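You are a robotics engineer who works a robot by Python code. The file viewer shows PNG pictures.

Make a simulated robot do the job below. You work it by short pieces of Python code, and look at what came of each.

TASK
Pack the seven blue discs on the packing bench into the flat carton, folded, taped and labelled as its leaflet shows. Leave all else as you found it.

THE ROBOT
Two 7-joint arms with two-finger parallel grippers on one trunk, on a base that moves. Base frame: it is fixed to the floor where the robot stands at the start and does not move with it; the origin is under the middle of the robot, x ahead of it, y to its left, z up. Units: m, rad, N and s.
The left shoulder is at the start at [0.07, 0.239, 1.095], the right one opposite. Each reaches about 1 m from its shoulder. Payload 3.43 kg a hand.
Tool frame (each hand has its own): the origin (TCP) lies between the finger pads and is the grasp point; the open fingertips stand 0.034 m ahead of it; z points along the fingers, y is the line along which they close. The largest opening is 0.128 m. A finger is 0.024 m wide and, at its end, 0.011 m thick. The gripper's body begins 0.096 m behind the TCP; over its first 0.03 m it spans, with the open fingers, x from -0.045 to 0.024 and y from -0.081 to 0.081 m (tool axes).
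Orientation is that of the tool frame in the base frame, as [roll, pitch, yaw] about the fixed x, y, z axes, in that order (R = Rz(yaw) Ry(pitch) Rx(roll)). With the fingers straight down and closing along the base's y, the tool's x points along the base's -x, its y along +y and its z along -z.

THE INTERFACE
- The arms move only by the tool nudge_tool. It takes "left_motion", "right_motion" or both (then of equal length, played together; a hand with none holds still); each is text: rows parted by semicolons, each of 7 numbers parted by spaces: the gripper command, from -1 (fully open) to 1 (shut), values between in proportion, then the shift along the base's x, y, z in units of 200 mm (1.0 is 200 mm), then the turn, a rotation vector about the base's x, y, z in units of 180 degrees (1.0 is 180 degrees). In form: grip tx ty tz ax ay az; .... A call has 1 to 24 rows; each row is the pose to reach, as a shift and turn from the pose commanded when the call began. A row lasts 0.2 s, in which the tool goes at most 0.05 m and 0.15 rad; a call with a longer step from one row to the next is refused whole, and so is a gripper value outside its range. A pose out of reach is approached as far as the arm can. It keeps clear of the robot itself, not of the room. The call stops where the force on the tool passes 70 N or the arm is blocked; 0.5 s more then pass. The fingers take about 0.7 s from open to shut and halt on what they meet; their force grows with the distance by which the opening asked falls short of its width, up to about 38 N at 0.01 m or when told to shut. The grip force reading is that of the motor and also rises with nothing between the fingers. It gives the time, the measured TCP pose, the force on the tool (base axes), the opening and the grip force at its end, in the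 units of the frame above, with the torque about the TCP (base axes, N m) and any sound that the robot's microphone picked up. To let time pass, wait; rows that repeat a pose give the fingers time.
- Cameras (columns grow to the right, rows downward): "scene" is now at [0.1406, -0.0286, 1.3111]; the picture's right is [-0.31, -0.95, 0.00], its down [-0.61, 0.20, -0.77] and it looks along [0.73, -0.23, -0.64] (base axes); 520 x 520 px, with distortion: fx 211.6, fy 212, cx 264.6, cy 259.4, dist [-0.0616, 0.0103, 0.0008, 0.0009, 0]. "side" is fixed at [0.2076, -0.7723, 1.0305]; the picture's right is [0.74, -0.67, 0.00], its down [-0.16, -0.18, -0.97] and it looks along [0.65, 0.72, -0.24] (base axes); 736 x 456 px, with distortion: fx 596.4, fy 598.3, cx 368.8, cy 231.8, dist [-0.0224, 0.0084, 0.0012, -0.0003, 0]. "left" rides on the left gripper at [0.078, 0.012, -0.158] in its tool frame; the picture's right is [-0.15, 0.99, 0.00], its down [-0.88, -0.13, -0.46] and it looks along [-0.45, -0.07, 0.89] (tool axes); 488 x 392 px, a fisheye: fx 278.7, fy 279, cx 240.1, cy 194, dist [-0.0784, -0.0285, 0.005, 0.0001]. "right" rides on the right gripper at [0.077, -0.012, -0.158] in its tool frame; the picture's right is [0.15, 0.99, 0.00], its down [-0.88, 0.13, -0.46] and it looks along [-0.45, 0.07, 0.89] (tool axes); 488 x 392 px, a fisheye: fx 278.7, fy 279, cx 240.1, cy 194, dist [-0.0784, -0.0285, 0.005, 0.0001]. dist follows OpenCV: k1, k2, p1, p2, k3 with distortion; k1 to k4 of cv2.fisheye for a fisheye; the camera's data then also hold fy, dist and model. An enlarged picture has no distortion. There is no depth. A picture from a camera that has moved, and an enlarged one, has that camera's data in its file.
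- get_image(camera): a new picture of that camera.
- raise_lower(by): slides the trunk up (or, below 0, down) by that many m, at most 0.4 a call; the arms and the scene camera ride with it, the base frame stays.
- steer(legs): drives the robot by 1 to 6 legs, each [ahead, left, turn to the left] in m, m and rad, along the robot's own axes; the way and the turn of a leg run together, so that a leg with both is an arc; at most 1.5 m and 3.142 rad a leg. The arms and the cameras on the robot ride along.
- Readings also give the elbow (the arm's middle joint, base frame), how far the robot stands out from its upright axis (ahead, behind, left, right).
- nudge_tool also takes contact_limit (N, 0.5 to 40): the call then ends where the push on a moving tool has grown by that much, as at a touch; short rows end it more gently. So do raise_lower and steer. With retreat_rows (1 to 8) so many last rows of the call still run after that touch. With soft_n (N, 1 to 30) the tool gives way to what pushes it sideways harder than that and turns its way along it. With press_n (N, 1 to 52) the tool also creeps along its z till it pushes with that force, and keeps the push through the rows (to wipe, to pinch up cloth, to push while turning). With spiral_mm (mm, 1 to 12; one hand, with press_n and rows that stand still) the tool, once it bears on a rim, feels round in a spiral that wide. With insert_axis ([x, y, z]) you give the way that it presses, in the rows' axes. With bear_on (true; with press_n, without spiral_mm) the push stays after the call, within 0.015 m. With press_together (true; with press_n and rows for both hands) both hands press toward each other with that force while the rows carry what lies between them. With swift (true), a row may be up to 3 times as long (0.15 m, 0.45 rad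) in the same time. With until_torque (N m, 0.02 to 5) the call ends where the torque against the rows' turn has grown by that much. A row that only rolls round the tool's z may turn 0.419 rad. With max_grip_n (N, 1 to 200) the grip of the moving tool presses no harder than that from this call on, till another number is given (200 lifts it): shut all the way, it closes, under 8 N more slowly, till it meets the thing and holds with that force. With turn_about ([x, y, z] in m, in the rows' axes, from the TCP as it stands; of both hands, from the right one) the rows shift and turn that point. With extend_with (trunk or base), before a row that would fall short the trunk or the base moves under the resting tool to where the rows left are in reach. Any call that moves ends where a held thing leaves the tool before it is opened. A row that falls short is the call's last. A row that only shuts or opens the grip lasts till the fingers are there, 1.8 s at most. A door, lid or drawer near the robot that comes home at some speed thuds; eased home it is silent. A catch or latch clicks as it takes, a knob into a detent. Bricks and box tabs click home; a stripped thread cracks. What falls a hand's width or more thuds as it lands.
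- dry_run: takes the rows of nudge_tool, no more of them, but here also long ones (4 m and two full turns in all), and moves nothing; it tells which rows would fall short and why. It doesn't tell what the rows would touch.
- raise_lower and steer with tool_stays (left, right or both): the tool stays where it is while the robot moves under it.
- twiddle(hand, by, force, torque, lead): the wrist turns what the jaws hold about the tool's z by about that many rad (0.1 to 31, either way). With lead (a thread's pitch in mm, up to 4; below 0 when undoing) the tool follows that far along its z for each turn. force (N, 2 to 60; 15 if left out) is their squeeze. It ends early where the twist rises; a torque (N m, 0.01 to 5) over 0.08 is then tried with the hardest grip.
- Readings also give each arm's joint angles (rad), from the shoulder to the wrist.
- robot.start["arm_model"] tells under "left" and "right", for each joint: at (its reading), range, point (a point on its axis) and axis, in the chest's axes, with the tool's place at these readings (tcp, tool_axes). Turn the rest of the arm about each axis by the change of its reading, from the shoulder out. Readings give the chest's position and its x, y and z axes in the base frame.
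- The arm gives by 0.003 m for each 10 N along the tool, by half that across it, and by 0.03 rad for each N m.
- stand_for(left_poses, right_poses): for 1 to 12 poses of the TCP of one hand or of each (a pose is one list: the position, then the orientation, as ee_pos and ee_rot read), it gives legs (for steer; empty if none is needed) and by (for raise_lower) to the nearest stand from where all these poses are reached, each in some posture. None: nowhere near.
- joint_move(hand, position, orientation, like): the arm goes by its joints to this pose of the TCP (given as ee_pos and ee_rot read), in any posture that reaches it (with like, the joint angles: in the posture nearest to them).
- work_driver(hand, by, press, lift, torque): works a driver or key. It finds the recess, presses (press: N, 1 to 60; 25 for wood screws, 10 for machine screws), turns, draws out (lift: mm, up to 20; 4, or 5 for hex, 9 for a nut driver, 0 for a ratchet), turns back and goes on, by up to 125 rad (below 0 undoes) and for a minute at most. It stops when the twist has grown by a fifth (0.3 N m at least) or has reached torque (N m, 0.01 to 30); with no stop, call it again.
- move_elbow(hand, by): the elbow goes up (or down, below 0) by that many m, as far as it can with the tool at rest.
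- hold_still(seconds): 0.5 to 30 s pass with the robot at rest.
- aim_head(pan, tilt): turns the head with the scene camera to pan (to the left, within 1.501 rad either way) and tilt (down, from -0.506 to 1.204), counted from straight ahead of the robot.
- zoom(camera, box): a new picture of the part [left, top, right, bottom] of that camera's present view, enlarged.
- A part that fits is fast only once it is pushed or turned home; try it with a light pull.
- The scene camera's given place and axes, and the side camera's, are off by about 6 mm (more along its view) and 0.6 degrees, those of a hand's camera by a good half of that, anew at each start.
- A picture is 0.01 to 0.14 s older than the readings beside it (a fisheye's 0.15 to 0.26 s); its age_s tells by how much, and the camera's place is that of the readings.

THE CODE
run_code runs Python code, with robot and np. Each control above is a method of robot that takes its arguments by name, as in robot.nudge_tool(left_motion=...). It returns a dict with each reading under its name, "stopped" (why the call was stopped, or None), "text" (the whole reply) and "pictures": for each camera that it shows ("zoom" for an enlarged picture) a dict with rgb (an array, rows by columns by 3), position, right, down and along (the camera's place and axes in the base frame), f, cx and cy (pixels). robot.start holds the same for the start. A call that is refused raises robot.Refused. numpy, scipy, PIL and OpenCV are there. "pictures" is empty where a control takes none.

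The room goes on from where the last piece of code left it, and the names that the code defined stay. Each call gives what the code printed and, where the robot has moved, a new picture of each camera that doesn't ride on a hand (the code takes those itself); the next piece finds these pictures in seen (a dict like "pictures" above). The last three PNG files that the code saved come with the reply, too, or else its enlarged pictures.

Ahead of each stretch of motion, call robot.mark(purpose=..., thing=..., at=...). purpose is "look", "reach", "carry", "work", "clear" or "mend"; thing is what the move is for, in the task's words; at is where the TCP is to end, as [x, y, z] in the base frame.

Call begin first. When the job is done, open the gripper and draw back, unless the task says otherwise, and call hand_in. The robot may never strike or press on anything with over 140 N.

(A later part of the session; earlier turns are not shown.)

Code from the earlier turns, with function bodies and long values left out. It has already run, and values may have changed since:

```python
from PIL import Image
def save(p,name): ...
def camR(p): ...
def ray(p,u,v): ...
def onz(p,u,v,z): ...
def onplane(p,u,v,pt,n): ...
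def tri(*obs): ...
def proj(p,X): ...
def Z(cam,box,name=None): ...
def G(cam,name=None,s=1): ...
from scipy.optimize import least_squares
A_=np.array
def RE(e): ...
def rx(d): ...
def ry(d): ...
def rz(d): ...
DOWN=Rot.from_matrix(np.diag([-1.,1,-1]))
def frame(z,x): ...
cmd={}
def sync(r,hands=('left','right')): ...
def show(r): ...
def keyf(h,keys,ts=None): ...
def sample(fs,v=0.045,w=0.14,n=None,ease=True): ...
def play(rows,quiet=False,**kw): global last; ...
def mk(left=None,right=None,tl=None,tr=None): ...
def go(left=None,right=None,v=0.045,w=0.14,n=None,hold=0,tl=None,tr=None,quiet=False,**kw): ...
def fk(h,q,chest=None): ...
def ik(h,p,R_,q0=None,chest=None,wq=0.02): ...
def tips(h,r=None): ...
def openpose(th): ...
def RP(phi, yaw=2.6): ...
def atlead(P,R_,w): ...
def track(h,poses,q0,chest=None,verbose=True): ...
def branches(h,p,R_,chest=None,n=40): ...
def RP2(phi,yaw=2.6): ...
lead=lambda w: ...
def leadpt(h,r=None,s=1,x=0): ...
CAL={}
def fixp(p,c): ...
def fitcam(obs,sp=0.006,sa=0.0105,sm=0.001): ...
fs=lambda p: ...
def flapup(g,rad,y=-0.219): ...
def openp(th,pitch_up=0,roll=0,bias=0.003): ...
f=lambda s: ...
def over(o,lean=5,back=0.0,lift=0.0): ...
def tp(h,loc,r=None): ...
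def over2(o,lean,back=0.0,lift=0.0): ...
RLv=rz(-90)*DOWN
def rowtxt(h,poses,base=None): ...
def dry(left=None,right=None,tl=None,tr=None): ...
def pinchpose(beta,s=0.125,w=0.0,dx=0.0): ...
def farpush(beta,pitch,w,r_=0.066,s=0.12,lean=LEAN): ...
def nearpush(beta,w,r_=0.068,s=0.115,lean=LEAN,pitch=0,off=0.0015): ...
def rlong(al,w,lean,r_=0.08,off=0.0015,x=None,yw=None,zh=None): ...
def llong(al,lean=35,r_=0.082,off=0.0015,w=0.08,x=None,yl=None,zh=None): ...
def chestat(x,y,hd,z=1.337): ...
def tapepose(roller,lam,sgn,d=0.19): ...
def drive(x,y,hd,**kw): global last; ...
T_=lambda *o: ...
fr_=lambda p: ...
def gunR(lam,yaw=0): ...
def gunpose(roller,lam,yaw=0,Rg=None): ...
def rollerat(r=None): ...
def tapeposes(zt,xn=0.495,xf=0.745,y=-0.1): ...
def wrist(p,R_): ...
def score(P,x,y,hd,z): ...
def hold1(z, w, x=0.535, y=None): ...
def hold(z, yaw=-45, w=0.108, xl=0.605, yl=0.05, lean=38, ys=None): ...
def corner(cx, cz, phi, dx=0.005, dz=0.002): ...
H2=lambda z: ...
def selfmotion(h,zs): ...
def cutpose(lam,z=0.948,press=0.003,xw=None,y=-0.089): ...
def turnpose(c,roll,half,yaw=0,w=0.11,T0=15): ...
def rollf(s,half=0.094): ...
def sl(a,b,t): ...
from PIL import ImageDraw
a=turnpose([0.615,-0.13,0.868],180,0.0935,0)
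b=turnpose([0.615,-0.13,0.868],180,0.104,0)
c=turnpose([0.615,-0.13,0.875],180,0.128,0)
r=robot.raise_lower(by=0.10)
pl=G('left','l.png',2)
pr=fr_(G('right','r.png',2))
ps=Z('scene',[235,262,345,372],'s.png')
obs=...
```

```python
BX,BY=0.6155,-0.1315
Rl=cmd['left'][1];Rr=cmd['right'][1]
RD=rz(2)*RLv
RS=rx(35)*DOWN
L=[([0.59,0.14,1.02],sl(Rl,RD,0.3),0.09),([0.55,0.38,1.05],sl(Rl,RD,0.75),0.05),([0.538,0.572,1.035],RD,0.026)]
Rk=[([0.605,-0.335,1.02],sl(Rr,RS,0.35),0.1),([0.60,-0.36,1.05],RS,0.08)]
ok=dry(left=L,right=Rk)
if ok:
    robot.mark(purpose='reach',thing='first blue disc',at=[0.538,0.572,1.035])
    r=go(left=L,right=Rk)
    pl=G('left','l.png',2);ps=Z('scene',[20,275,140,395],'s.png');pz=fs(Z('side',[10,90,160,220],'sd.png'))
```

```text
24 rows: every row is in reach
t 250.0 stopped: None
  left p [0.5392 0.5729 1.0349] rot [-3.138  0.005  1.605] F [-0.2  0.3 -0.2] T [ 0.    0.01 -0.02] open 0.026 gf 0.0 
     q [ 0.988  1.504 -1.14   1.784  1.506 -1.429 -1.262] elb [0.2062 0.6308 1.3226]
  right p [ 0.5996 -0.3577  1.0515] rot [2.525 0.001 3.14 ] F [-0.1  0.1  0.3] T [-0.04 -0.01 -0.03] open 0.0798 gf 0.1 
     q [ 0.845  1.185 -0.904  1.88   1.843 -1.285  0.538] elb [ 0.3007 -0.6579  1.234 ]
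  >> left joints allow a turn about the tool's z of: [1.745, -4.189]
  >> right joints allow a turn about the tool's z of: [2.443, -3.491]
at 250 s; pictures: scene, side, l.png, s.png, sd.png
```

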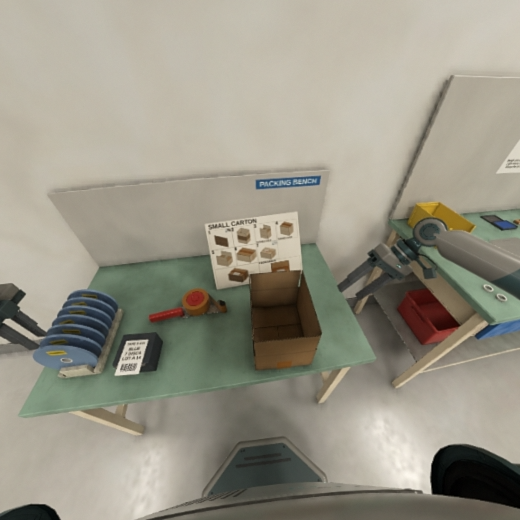

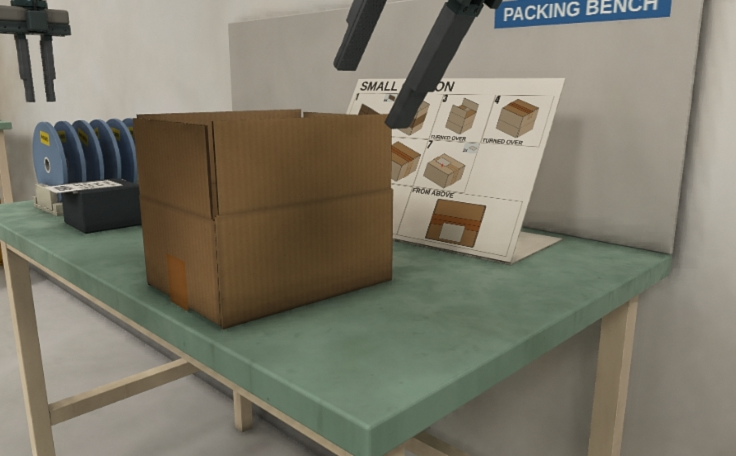

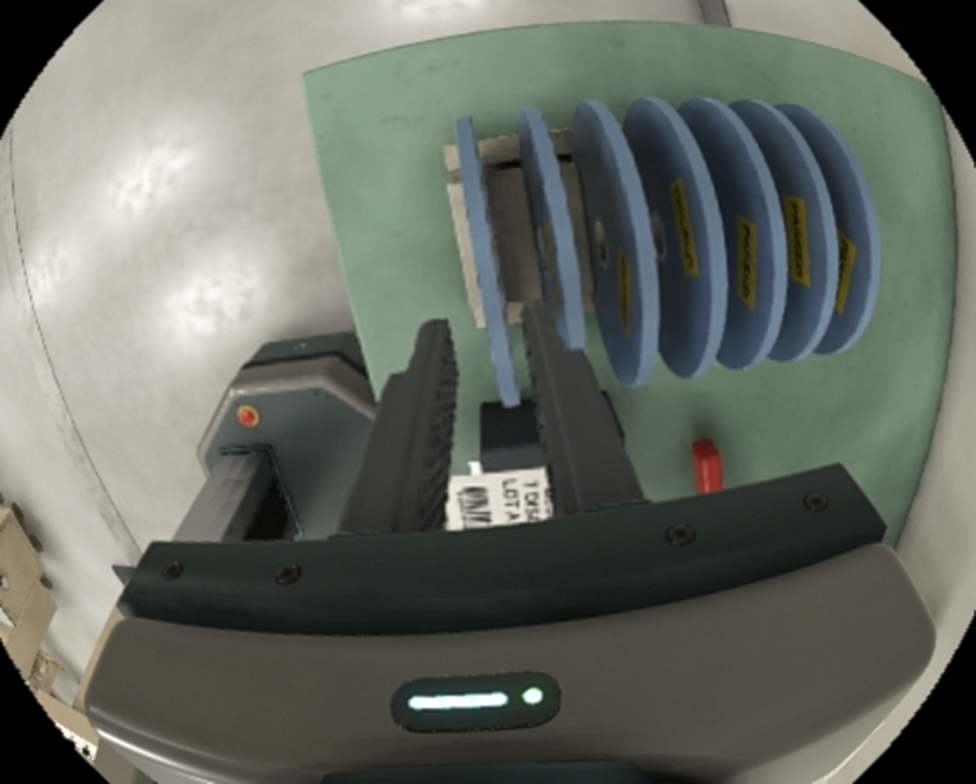

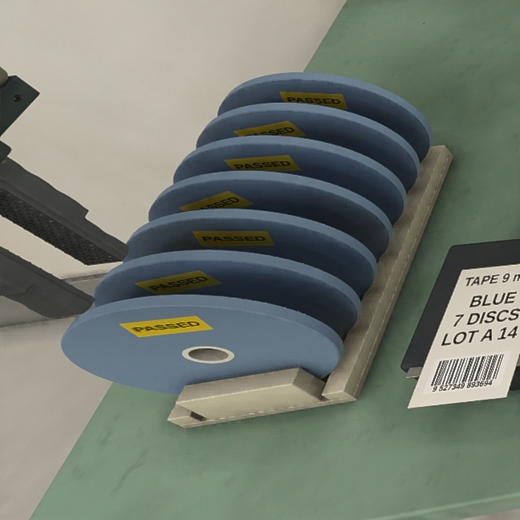

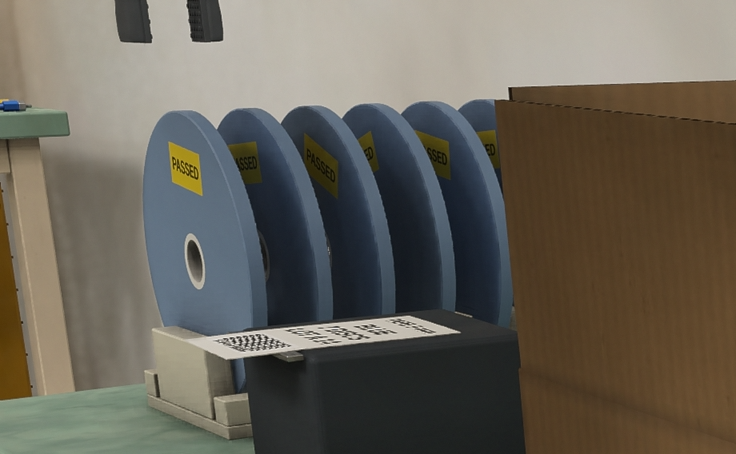

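```python
print('hole',tri((ps,209,354),(pz,195,261)))
pd=Z('left',[215,25,455,218],'ld.png');print(pd['rgb'].shape)
def ring(c,yaw,R=0.09,off=0,n=120):
    t=np.linspace(0,2*np.pi,n);return A_(c)+rz(yaw).apply(np.c_[np.full(n,off),R*np.cos(t),R*np.sin(t)])
def overlay(p,curves,name,k=2):
    im=Image.fromarray(p['rgb']);im=im.resize((im.width*k,im.height*k),Image.LANCZOS);d=ImageDraw.Draw(im)
    for X,c in curves:
        for u,v in (proj(p,X)+0.5)*k-0.5: d.ellipse([u-1,v-1,u+1,v+1],fill=c)
    im.save(name)
C=[A_([0.541,0.574,0.877])+i*0.036*rz(2).apply([1,0,0]) for i in range(7)]
cv=[(ring(c,2,off=-0.004),'red') for c in C]+[(ring(c,2,off=0.004)[5:56],'yellow') for c in C]
overlay(pd,cv,'o1.png');overlay(ps,cv,'o2.png');overlay(pz,cv,'o3.png')
```

```text
hole (array([0.5353, 0.578 , 0.8723]), [0.0027, 0.0027])
(488, 488, 3)
at 250 s; pictures: o1.png, o2.png, o3.png
```

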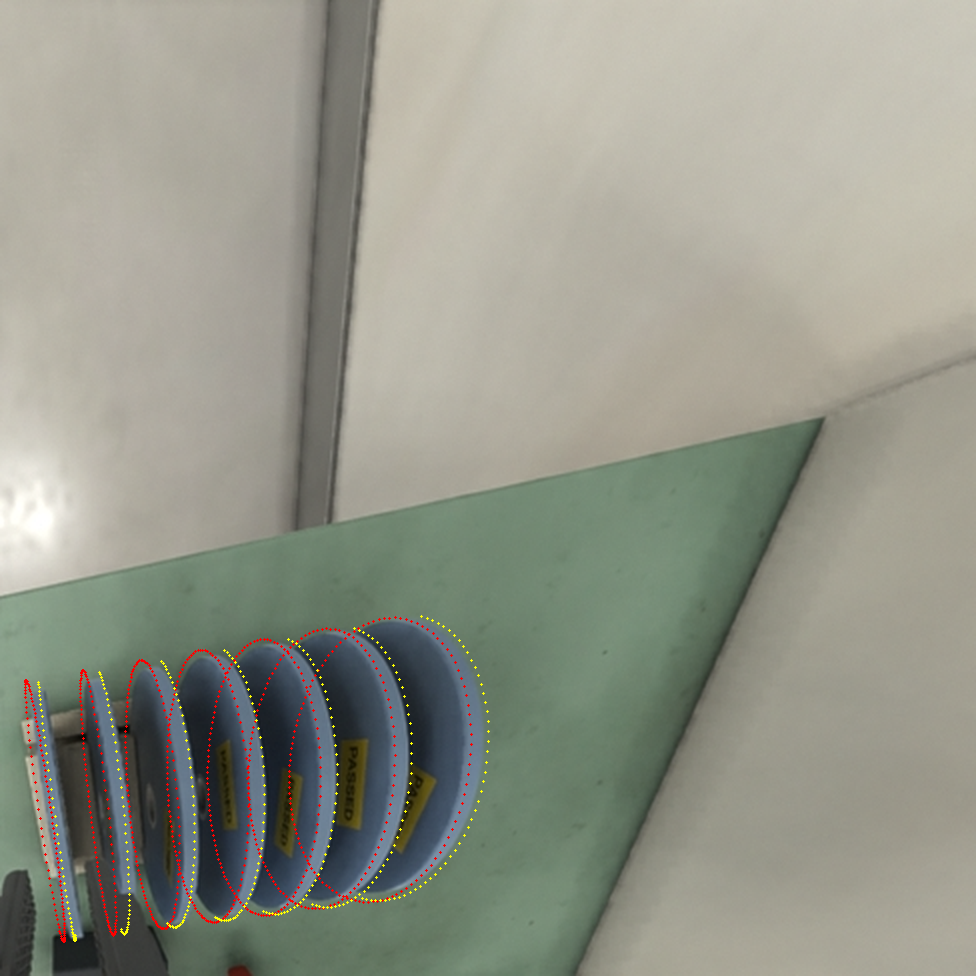

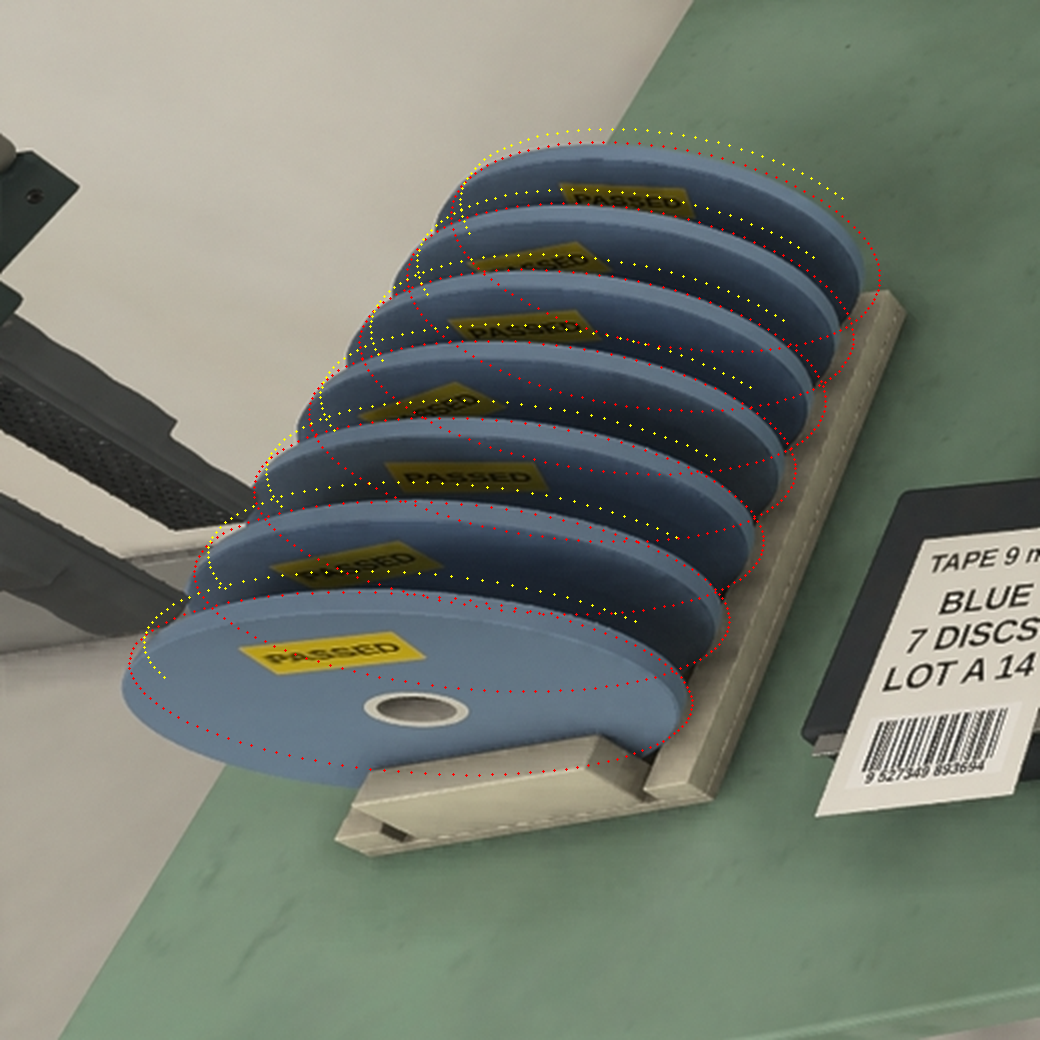

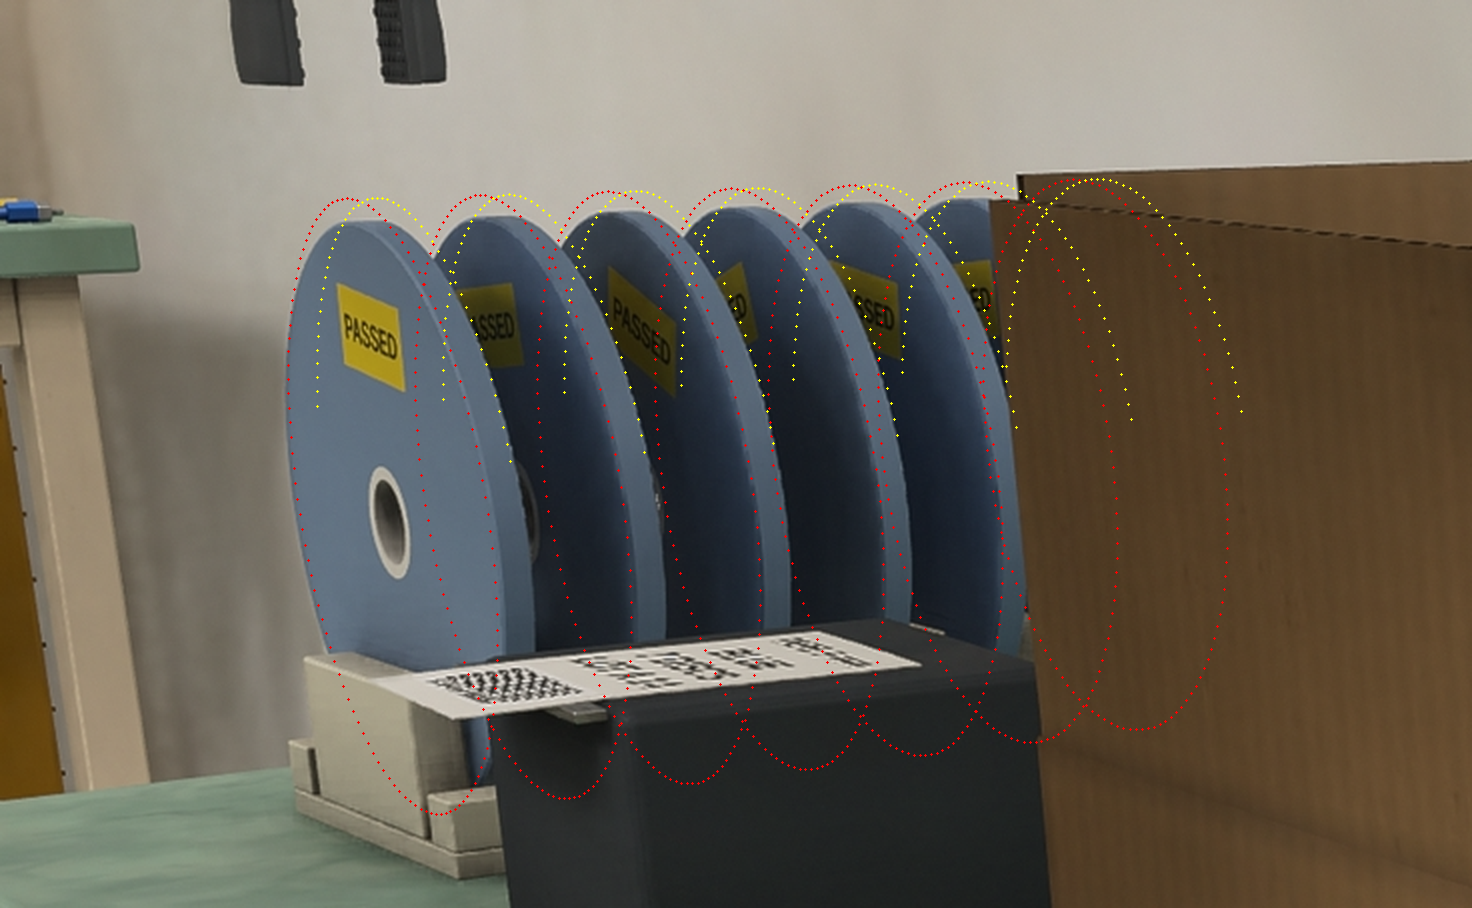

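```python
DD,DT=0.176,0.008
def dpos(i): return A_([0.541+0.0358*i,0.574+0.0014*i,0.9605])
GAM=13
RIN=ry(-GAM)*RLv
def carrykeys(i,xf=0.712,by=None):
    by=BY if by is None else by
    g=dpos(i);zt=RIN.apply([0,0,1])
    e=A_([xf,by,0.93])-DD*zt   # foot at z=0.93, disc's middle level with the flap tops
    return [(g+[0,0,0.055],RD,0),(g+[0.004,-0.04,0.105],RD,0),(g+[0.006,-0.14,0.16],RD,0),
            ([(g[0]+e[0])/2,0.2,1.18],sl(RD,RIN,0.55),0),([e[0],by+0.10,1.193],RIN,0),([e[0],by+0.03,1.168],RIN,0),([e[0],by+0.002,1.125],RIN,0),(e,RIN,0)]
robot.mark(purpose='reach',thing='first blue disc',at=dpos(0).tolist())
r=go(left=[(dpos(0)+[0,0,0.04],RD,0.026),(dpos(0),RD,0.026)],v=0.03,quiet=True)
r=go(left=[(dpos(0),RD,0.0)],n=1)
print(dry(left=carrykeys(0)))
```

```text
t 252.0 stopped: None
  left p [0.5423 0.5743 0.9593] rot [-3.139  0.006  1.608] F [ 0.3 -0.4 -0.3] T [-0.03  0.02  0.08] open 0.0086 gf 37.8 
     q [ 0.88   1.45  -1.196  1.714  1.45  -1.274 -1.269] elb [0.2199 0.6297 1.3012]
  right p [ 0.5995 -0.3578  1.0516] rot [2.525 0.001 3.14 ] F [0.3 0.3 0.6] T [0.01 0.   0.  ] open 0.0798 gf 0.0 
     q [ 0.845  1.185 -0.904  1.88   1.843 -1.285  0.538] elb [ 0.3007 -0.6579  1.234 ]
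  >> left joints allow a turn about the tool's z of: [1.745, -4.189]
21 rows: every row is in reach
True
at 252 s; pictures: scene, side
```

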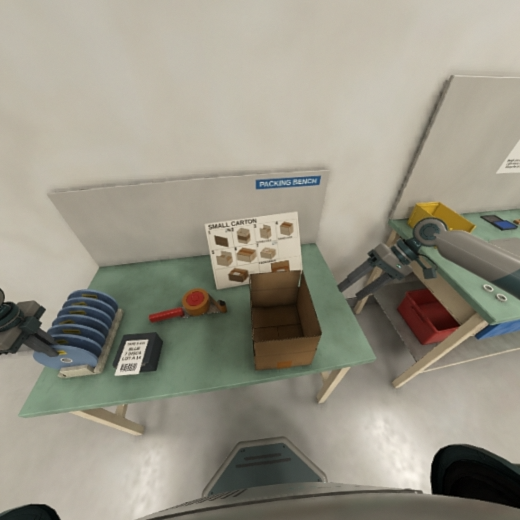

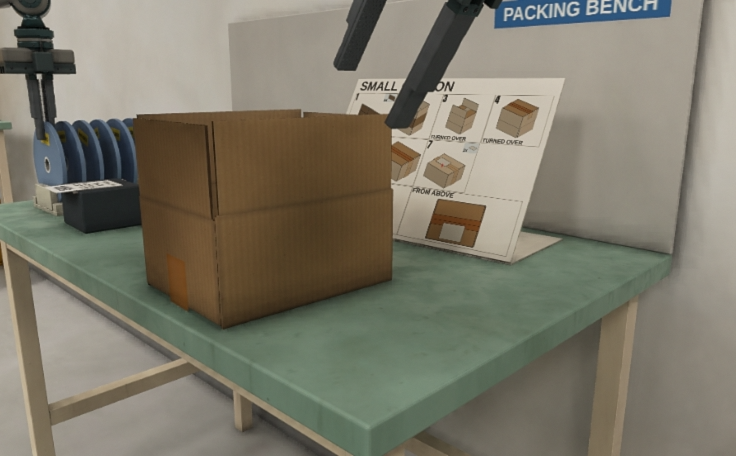

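```python
K=carrykeys(0)
rows=sample(mk(K))['left']
for p,R_,w in rows:
    c=p+R_.apply([0,0,0.088]);print(np.round(p,3),'flap gap %.3f'%(np.hypot(c[1]+0.0375,c[2]-0.998)-0.088),'foot %.3f'%(c[2]-0.088))
robot.mark(purpose='carry',thing='first blue disc',at=[0.68,BY,0.96])
r=go(left=K)
pl=G('left','l.png',2);pr=fr_(G('right','r.png',2));ps=Z('scene',[215,215,355,375],'s.png')
```

```text
[0.541 0.574 0.982] flap gap 0.532 foot 0.806
[0.541 0.572 1.026] flap gap 0.524 foot 0.850
[0.544 0.542 1.058] flap gap 0.493 foot 0.882
[0.546 0.507 1.085] flap gap 0.457 foot 0.909
[0.546 0.469 1.106] flap gap 0.419 foot 0.930
[0.547 0.428 1.123] flap gap 0.379 foot 0.947
[0.552 0.387 1.137] flap gap 0.340 foot 0.961
[0.562 0.346 1.15 ] flap gap 0.301 foot 0.974
[0.574 0.305 1.161] flap gap 0.263 foot 0.986
[0.587 0.264 1.171] flap gap 0.226 foot 0.995
[0.6   0.223 1.177] flap gap 0.188 foot 1.002
[0.612 0.181 1.182] flap gap 0.151 foot 1.006
[0.627 0.14  1.185] flap gap 0.116 foot 1.010
[0.642 0.099 1.188] flap gap 0.083 foot 1.013
[0.656 0.057 1.191] flap gap 0.054 foot 1.016
[0.668 0.015 1.192] flap gap 0.032 foot 1.018
[ 0.672 -0.029  1.193] flap gap 0.022 foot 1.019
[ 0.672 -0.072  1.184] flap gap 0.018 foot 1.010
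[ 0.672 -0.109  1.161] flap gap 0.018 foot 0.988
[ 0.672 -0.13   1.123] flap gap 0.012 foot 0.950
[ 0.672 -0.131  1.101] flap gap 0.008 foot 0.928
t 257.6 stopped: None
  left p [ 0.6718 -0.1315  1.1017] rot [2.913 0.001 1.569] F [ 0.2  0.3 -1.8] T [ 0.    0.   -0.02] open 0.0086 gf 38.5 
     q [ 1.506  0.079 -1.504  1.651  1.278 -1.63  -0.017] elb [0.576  0.2077 1.3136]
  right p [ 0.6002 -0.3599  1.0506] rot [2.523 0.001 3.141] F [-0.6  0.2 -0.3] T [-0.01 -0.02  0.  ] open 0.0798 gf 0.1 
     q [ 0.874  1.196 -0.942  1.89   1.852 -1.267  0.541] elb [ 0.301  -0.662   1.2376]
  >> left joints allow a turn about the tool's z of: [2.967, -3.142]
at 258 s; pictures: scene, side, l.png, r.png, s.png
```

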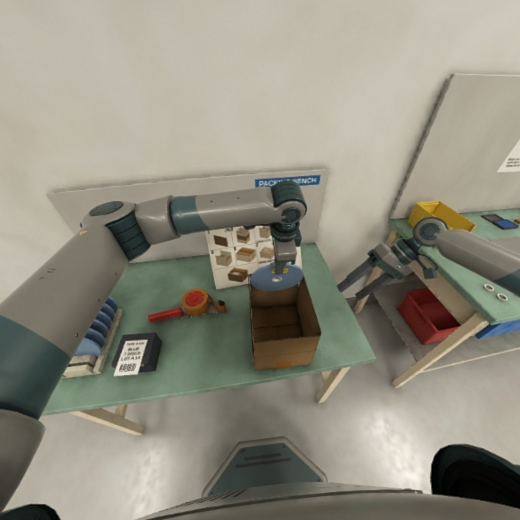

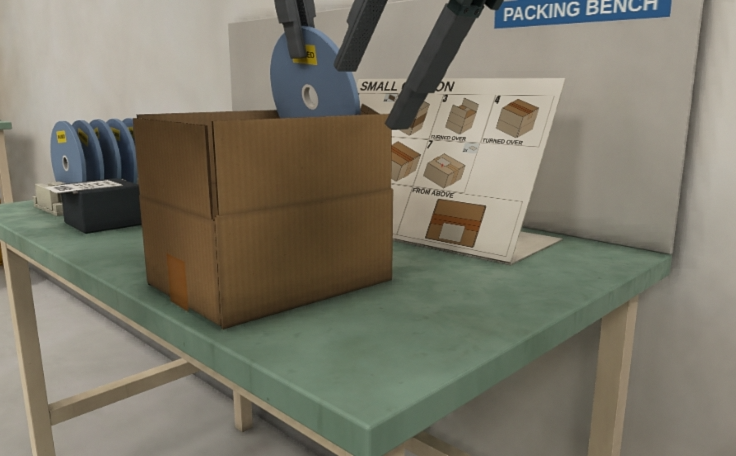

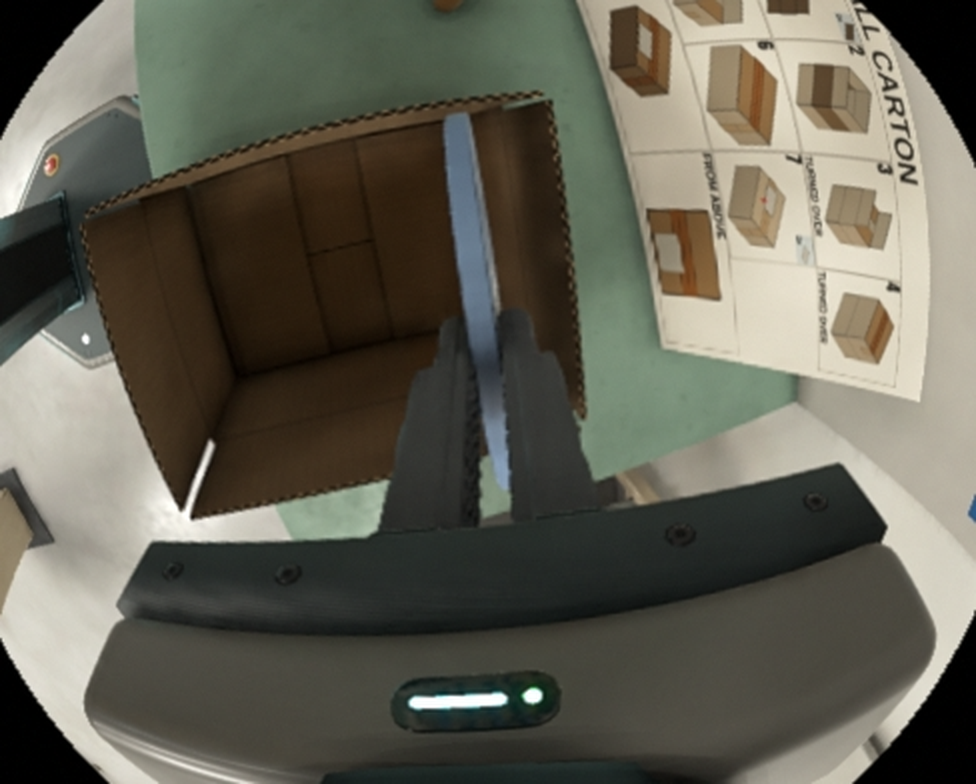

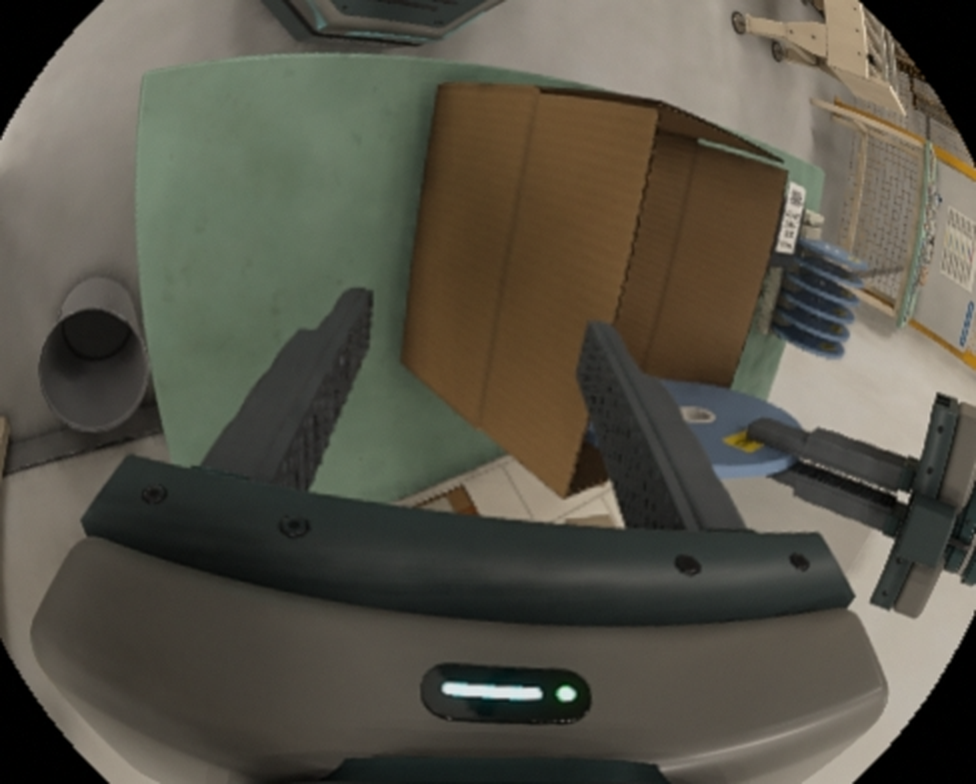

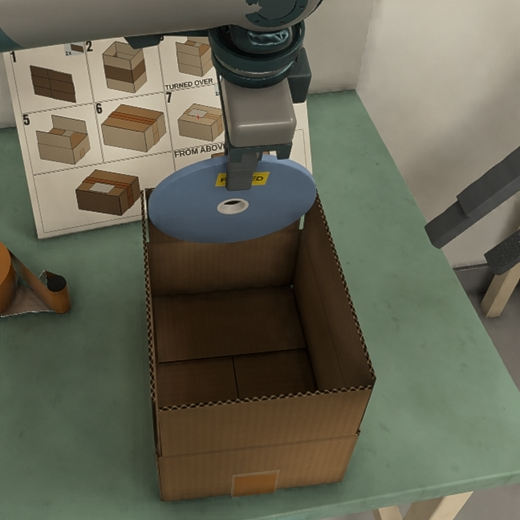

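```python
for nm,uv,z in[('far flap top L',(549,102),0.994),('far flap top R',(583,417),0.994),('near flap top L',(83,222),0.994),('near flap top R',(184,510),0.994),('Lflap far',(543,95),0.998),('Lflap near',(85,214),0.998),('Rflap near',(193,517),0.998),('floor near R',(237,377),0.787),('floor near L',(190,187),0.787)]:
    print(nm,onz(pl,uv[0]/2,uv[1]/2,z))
c=tp('left',[0,0,0.088]);nn=RIN.apply([0,1,0])
print('centre',c,'hole',onplane(ps,233,206,c-0.0045*nn,nn),'edges',onplane(ps,147,212,c-0.0045*nn,nn),onplane(ps,315,189,c-0.0045*nn,nn),'left edge',onplane(pl,458/2,114/2,c,nn))
print('flap edges at disc',onz(ps,144,225,0.998),onz(ps,322,210,0.998))
DT=0.009
def lay(xp,zf,beta,e,w,gam=GAM,lean=0,by=None):
    by=BY if by is None else by
    b=np.radians(beta);Q=A_([xp-DD*np.cos(b),by,zf+DD*np.sin(b)])
    R_=rx(lean)*ry(-gam)*RLv
    return Q+ry(-gam).apply([0,0,-e])+R_.apply([0,w/2,-0.034]),R_,w
XP=0.727
p1=lay(XP,0.797,90-GAM,0.034,DT)[0];p2=lay(XP,0.780,90-GAM,0.034,DT)[0]
print(p1,p2)
robot.mark(purpose='carry',thing='first blue disc',at=p1.tolist())
r=go(left=[(p1+[-0.007,0,0.04],RIN,0),(p1,RIN,0)],v=0.035)
r=go(left=[(p2,RIN,0)],v=0.003,contact_limit=1.5)
print('foot',tp('left',[0,-DT/2,DD]))
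```

```text
far flap top L [ 0.7456 -0.0424  0.994 ]
far flap top R [ 0.7457 -0.2234  0.994 ]
near flap top L [ 0.4947 -0.0394  0.994 ]
near flap top R [ 0.4946 -0.2228  0.994 ]
Lflap far [ 0.7415 -0.0386  0.998 ]
Lflap near [ 0.4994 -0.0359  0.998 ]
Rflap near [ 0.5007 -0.2265  0.998 ]
floor near R [ 0.4964 -0.2248  0.787 ]
floor near L [ 0.4995 -0.0411  0.787 ]
centre [ 0.6917 -0.1316  1.016 ] hole [ 0.6858 -0.1311  1.0218] edges [ 0.6855 -0.0411  1.0229] [ 0.6805 -0.2144  1.0446] left edge [ 0.7109 -0.0414  0.9331]
flap edges at disc [ 0.6893 -0.0369  0.998 ] [ 0.6912 -0.2304  0.998 ]
[ 0.6918 -0.1315  0.9695] [ 0.6918 -0.1315  0.9525]
t 259.2 stopped: None
  left p [ 0.6918 -0.13    0.9711] rot [2.913 0.001 1.57 ] F [ 0.1  0.4 -1.9] T [ 0.    0.02 -0.02] open 0.0086 gf 38.0 
     q [ 1.34   0.07  -1.628  1.524  1.11  -1.463 -0.077] elb [0.5696 0.2052 1.2383]
  right p [ 0.6003 -0.3598  1.0508] rot [2.523 0.001 3.141] F [-0.4 -0.2 -0.5] T [-0.01  0.06  0.  ] open 0.0798 gf 0.0 
     q [ 0.88   1.197 -0.941  1.894  1.854 -1.271  0.545] elb [ 0.302  -0.6586  1.2369]
  >> left joints allow a turn about the tool's z of: [2.967, -3.84]
t 261.2 stopped: stopped in row 7 (left hand): the force on the tool changed by as much as was asked; the commanded pose now lies on the row's line, as far along as the tool got
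  left p [ 0.6918 -0.1292  0.9556] rot [ 2.915 -0.001  1.57 ] F [ 0.   0.8 -0.4] T [-0.04  0.08  0.  ] open 0.0086 gf 37.9 
     q [ 1.319  0.063 -1.639  1.504  1.094 -1.449 -0.084] elb [0.567  0.2015 1.2311]
  right p [ 0.6006 -0.3599  1.0503] rot [ 2.523 -0.001  3.141] F [ 1.  -0.1  0.5] T [-0.02  0.02  0.01] open 0.0798 gf 0.2 
     q [ 0.88   1.196 -0.941  1.892  1.855 -1.272  0.545] elb [ 0.302  -0.6586  1.2369]
  >> left joints allow a turn about the tool's z of: [2.967, -3.84]
  >> stopped in row 7 (left hand): the force on the tool changed by as much as was asked; the commanded pose now lies on the row's line, as far along as the tool got
foot [ 0.727  -0.1291  0.7831]
at 261 s; pictures: scene, side
```

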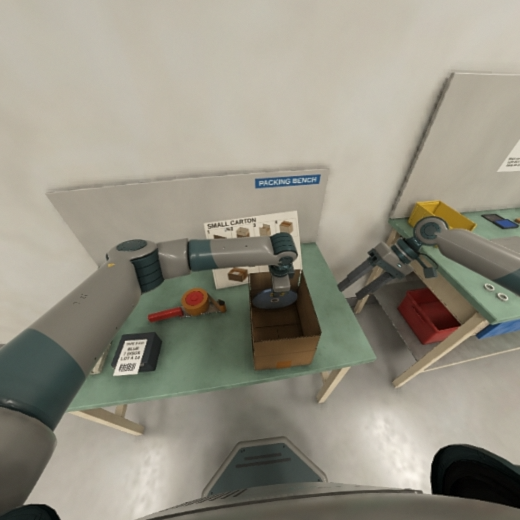

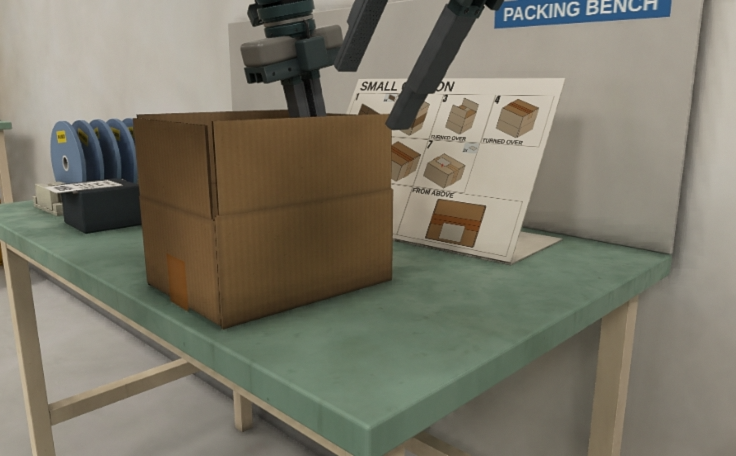

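```python
def layrows(xp,zf,ztip,lean=5,by=None,extra=0.003):
    B=[77,74,68,61,53,45,37,29,22,16,11,7,3.5,0]
    out=[];wprev=None
    for b in B:
        e=np.interp(b,[30,60,77],[0.027,0.031,0.038]);w=np.interp(b,[25,45,60,70,77],[0.105,0.082,0.056,0.034,0.016])
        e=min(e,(zf+DD*np.sin(np.radians(b))-ztip)/np.cos(np.radians(GAM)))
        p,R_,w=lay(xp,zf,b,e,w,lean=lean*np.clip((70-b)/45,0,1),by=by)
        out.append((p,R_,w if wprev is None else (w+wprev)/2));wprev=w
    p,R_,w=out[-1];out.append((p-[extra,0,0],R_,w))
    return out
G('left','l0.png',2)
rows=layrows(0.727,0.787,0.7925)
for p,R_,w in rows: print(np.round(p,4),round(w,3),'tip',np.round(p+R_.apply([0,-w/2,0.034]),4))
robot.mark(purpose='carry',thing='first blue disc',at=rows[-1][0].tolist())
r=play({'left':rows})
pl=G('left','l.png',2);ps=Z('scene',[215,215,355,375],'s.png')
```

```text
[ 0.6961 -0.1315  0.9564] 0.016 tip [ 0.696  -0.1315  0.9215]
[ 0.6907 -0.1315  0.9562] 0.02 tip [ 0.6886 -0.1315  0.9208]
[ 0.6798 -0.1316  0.9542] 0.031 tip [ 0.6724 -0.1315  0.9176]
[ 0.6673 -0.1322  0.9495] 0.046 tip [ 0.6525 -0.1315  0.9112]
[ 0.6534 -0.1328  0.939 ] 0.061 tip [ 0.6313 -0.1315  0.8991]
[ 0.6414 -0.1336  0.9255] 0.075 tip [ 0.6125 -0.1315  0.884 ]
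[ 0.6295 -0.1343  0.909 ] 0.087 tip [ 0.595  -0.1315  0.8662]
[ 0.6204 -0.135   0.8903] 0.096 tip [ 0.5814 -0.1315  0.8465]
[ 0.6134 -0.1354  0.8714] 0.103 tip [ 0.571  -0.1315  0.8269]
[ 0.6074 -0.1354  0.854 ] 0.105 tip [ 0.5639 -0.1315  0.8092]
[ 0.6038 -0.1354  0.839 ] 0.105 tip [ 0.5603 -0.1315  0.7943]
[ 0.5995 -0.1354  0.8373] 0.105 tip [ 0.556  -0.1315  0.7925]
[ 0.596  -0.1354  0.8373] 0.105 tip [ 0.5525 -0.1315  0.7925]
[ 0.5932 -0.1354  0.8373] 0.105 tip [ 0.5497 -0.1315  0.7925]
[ 0.5902 -0.1354  0.8373] 0.105 tip [ 0.5467 -0.1315  0.7925]
t 264.7 stopped: None
  left p [ 0.5911 -0.1367  0.8371] rot [ 2.915 -0.089  1.57 ] F [-0.5  0.3  0.4] T [-0.02  0.   -0.02] open 0.1045 gf 0.0 
     q [ 1.138 -0.005 -1.803  1.564  0.908 -1.471  0.122] elb [0.5344 0.1719 1.1533]
  right p [ 0.6002 -0.3599  1.0507] rot [2.523 0.001 3.141] F [ 0.3 -0.1 -0.2] T [-0.02  0.03  0.02] open 0.0798 gf 0.0 
     q [ 0.878  1.196 -0.942  1.89   1.854 -1.271  0.545] elb [ 0.302  -0.6586  1.2369]
  >> left joints allow a turn about the tool's z of: [3.316, -3.665]
at 265 s; pictures: scene, side, l0.png, l.png, s.png
```

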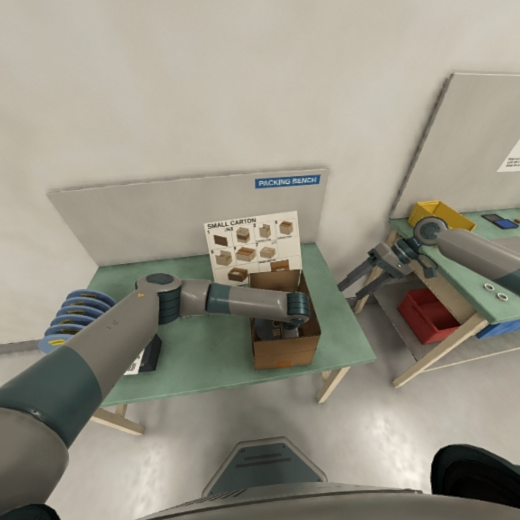

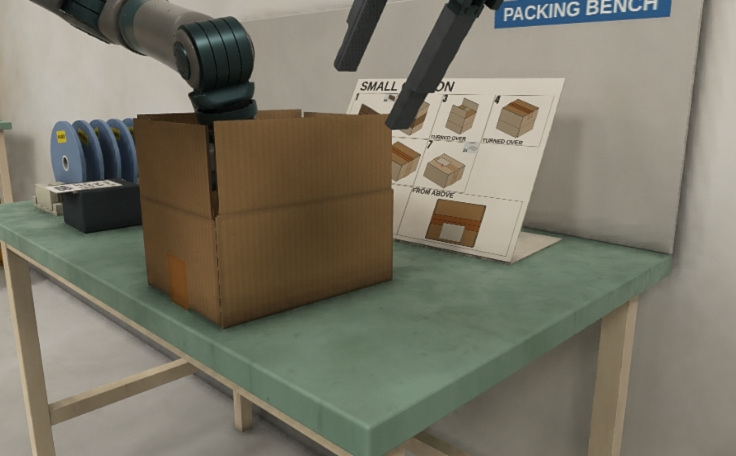

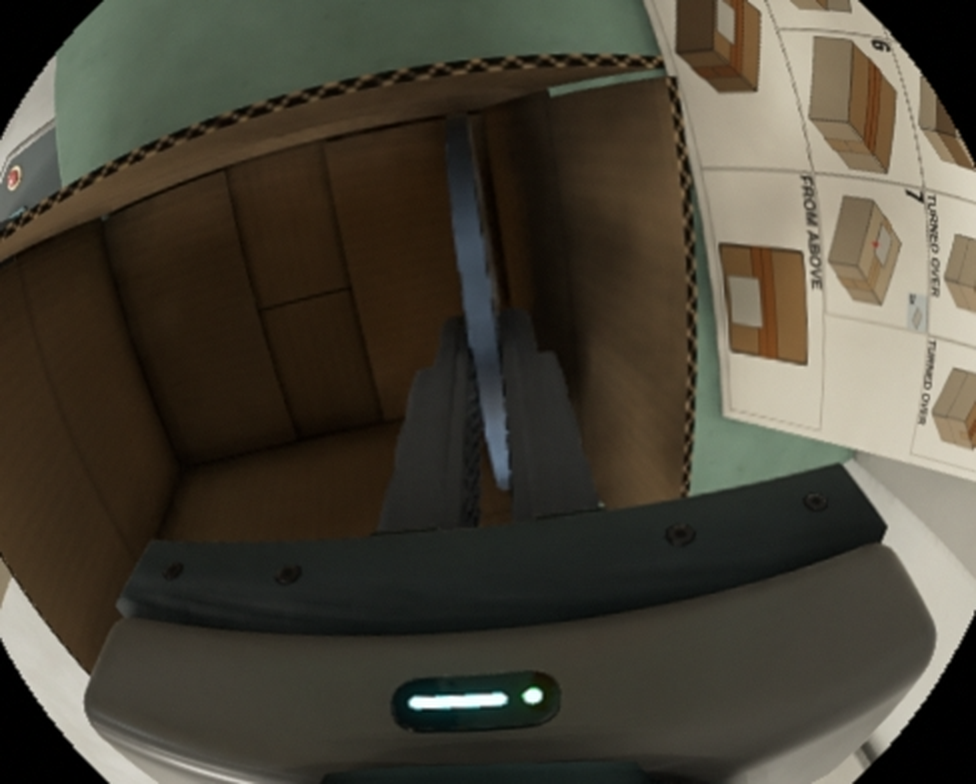

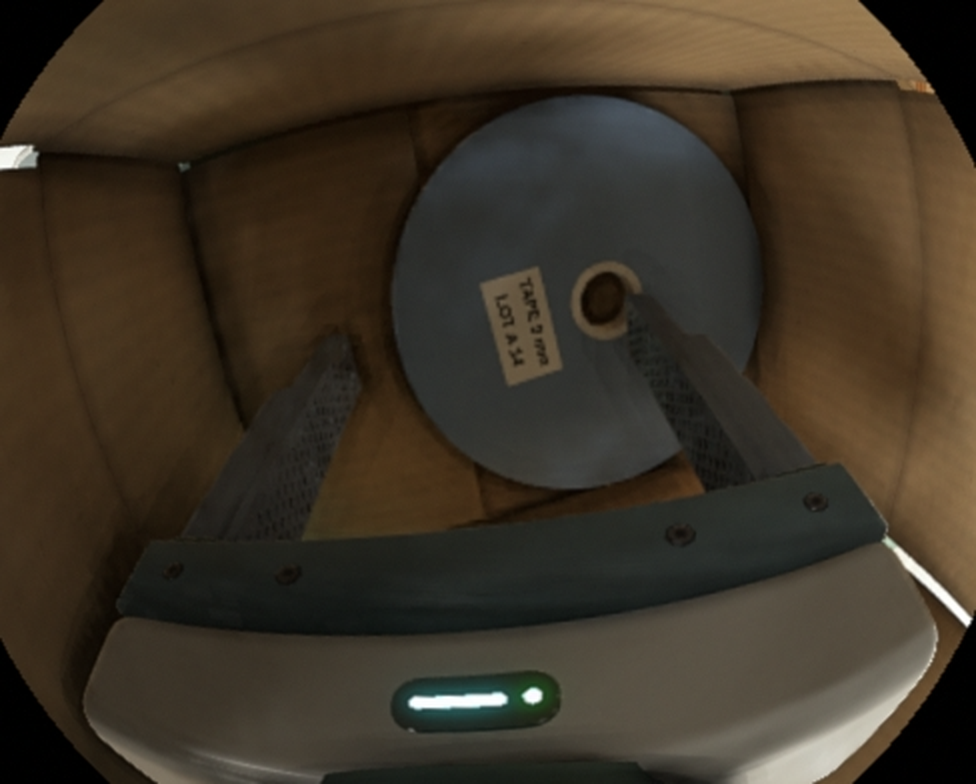

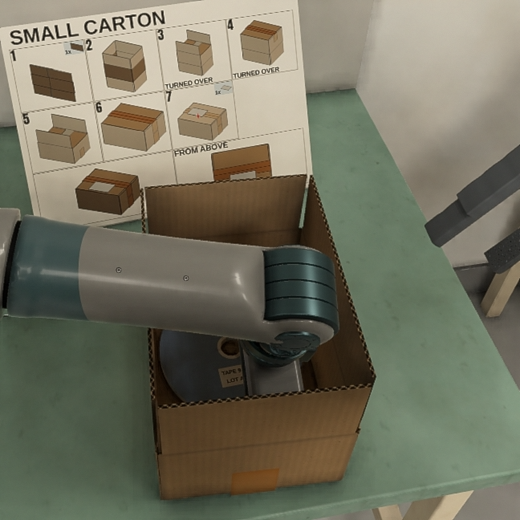

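```python
def fitcirc(p,uvs,z):
    X=A_([onz(p,u,v,z)[:2] for u,v in uvs]);s=least_squares(lambda a:np.hypot(*(X-a[:2]).T)-a[2],[0.65,-0.13,0.088]);return s.x,np.abs(s.fun).max()
print(fitcirc(pl,A_([(392,290),(420,185),(500,116),(590,96),(690,135),(755,235),(420,408),(490,468),(575,489),(660,465)])/2,0.796))
print('far wall base',onz(pl,733/2,93/2,0.787),'near',onz(pl,187/2,168/2,0.787))
def fetchkeys(i):
    p,R_,w=cmd['left'];g=dpos(i)
    return [(p+[0.008,0,0.04],R_,0.095),([0.625,BY,max(0.99,p[2]+0.12)],rx(2)*ry(-8)*RLv,0.06),([0.625,BY+0.035,1.052],ry(-5)*RLv,0.04),([0.625,0.0,1.068],ry(-3)*RLv,0.03),
            ([(0.625+g[0])/2,0.3,1.06],RD,0.026),(g+[0,-0.055,0.062],RD,0.026),(g+[0,-0.004,0.036],RD,0.026),(g,RD,0.026)]
K=fetchkeys(1)
for p,R_,w in sample(mk(K))['left']: print(np.round(p,3),round(w,3),np.round(p+R_.apply([0,0,0.034]),3))
dry(left=K)
```

```text
(array([ 0.653 , -0.1321,  0.0865]), np.float64(0.0016464838518731872))
far wall base [ 0.7438 -0.0413  0.787 ] near [ 0.4987 -0.0411  0.787 ]
[ 0.594 -0.135  0.858] 0.1 [ 0.602 -0.133  0.825]
[ 0.604 -0.135  0.901] 0.088 [ 0.611 -0.133  0.867]
[ 0.617 -0.134  0.942] 0.075 [ 0.623 -0.132  0.908]
[ 0.625 -0.132  0.984] 0.062 [ 0.63  -0.131  0.951]
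[ 0.625 -0.12   1.025] 0.05 [ 0.629 -0.119  0.991]
[ 0.625 -0.09   1.055] 0.039 [ 0.628 -0.09   1.021]
[ 0.625 -0.048  1.064] 0.035 [ 0.627 -0.048  1.03 ]
[ 0.625 -0.005  1.068] 0.03 [ 0.627 -0.005  1.034]
[0.624 0.038 1.068] 0.029 [0.626 0.038 1.034]
[0.622 0.082 1.067] 0.029 [0.623 0.082 1.033]
[0.619 0.125 1.066] 0.028 [0.62  0.125 1.032]
[0.615 0.168 1.065] 0.028 [0.615 0.168 1.031]
[0.61  0.211 1.064] 0.027 [0.611 0.211 1.03 ]
[0.606 0.254 1.062] 0.027 [0.606 0.254 1.028]
[0.601 0.297 1.06 ] 0.026 [0.601 0.297 1.026]
[0.596 0.339 1.057] 0.026 [0.596 0.339 1.023]
[0.591 0.382 1.052] 0.026 [0.591 0.382 1.018]
[0.585 0.424 1.045] 0.026 [0.585 0.424 1.011]
[0.58  0.466 1.037] 0.026 [0.58  0.466 1.003]
[0.577 0.508 1.026] 0.026 [0.577 0.508 0.992]
[0.577 0.549 1.013] 0.026 [0.577 0.549 0.979]
[0.577 0.574 0.982] 0.026 [0.577 0.574 0.948]
[0.577 0.575 0.96 ] 0.026 [0.577 0.575 0.926]
23 rows: every row is in reach
at 265 s; pictures: scene, side
```

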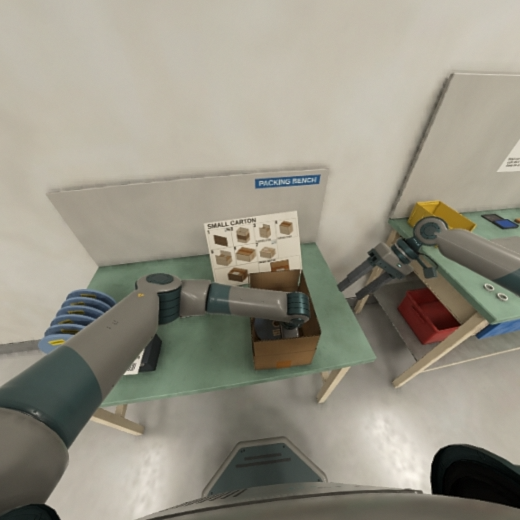

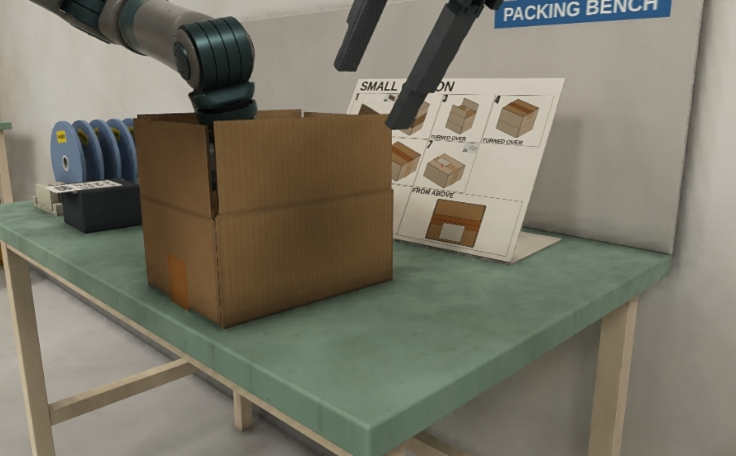

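```python
def rep(r,tag):
    ex=[l for l in r['text'].split('\n') if not l.startswith(('left','right','time_s','trunk','robot x','stands','chest','head','at '))]
    print(tag,r['time_s'],np.round(r['left_ee_pos'],4),'F',r['left_force'],'open',r['left_opening'],r['stopped'],ex)
def fetch(i):
    robot.mark(purpose='reach',thing='blue disc %d'%(i+1),at=dpos(i).tolist())
    r=go(left=fetchkeys(i),v=0.048,quiet=True);rep(r,'at disc');assert not r['stopped'] and abs(r['left_force'][2])<4
    r=go(left=[(dpos(i),RD,0.0)],n=1,quiet=True);rep(r,'pinch');assert 0.006<r['left_opening']<0.012
def bring(i,zf,gap):
    p1=lay(XP,zf-0.0039+gap,90-GAM,0.034,DT)[0]
    K=carrykeys(i)+[(p1+[-0.007,-0.0005,0.04],RIN,0),(p1+[0,-0.001,0],RIN,0)]
    robot.mark(purpose='carry',thing='blue disc %d'%(i+1),at=p1.tolist())
    rows=sample(mk(K),0.049,0.14);print('rows',len(rows['left']))
    r=play(rows,True);rep(r,'in carton');assert not r['stopped']
    return p1
fetch(1)
p1=bring(1,0.796,0.005)
r=go(left=[(p1-[0,0.001,0.011],RIN,0)],v=0.003,contact_limit=1.5,quiet=True);rep(r,'touch')
zf=tp('left',[0,-DT/2,DD])[2]+0.0039;print('zf',zf)
assert r['stopped'] and abs(zf-0.796)<0.004
r=play({'left':layrows(XP,zf,zf+0.005,lean=4)},True);rep(r,'laid')
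pl=G('left','l.png',2)
```

```text
at disc 270.1 [0.5783 0.573  0.9611] F [0.3, -0.2, 0.2] open 0.0269 None []
pinch 270.6 [0.5774 0.5736 0.962 ] F [-0.9, -0.5, -0.5] open 0.0083 None []
rows 22
in carton 276.4 [ 0.6913 -0.1317  0.9708] F [0.1, -0.2, -2.0] open 0.0082 None []
touch 277.8 [ 0.6924 -0.133   0.9658] F [0.1, 0.2, -2.8] open 0.0082 stopped in row 5 (left hand): the force on the tool changed by as much as was asked; the commanded pose now lies on the row's line, as far along as the tool got ["stopped in row 5 (left hand): the force on the tool changed by as much as was asked; the commanded pose now lies on the row's line, as far along as the tool got"]
zf 0.7971560665125401
laid 281.2 [ 0.5894 -0.1359  0.847 ] F [-0.3, -0.3, -0.5] open 0.1046 None []
at 281 s; pictures: scene, side, l.png
```

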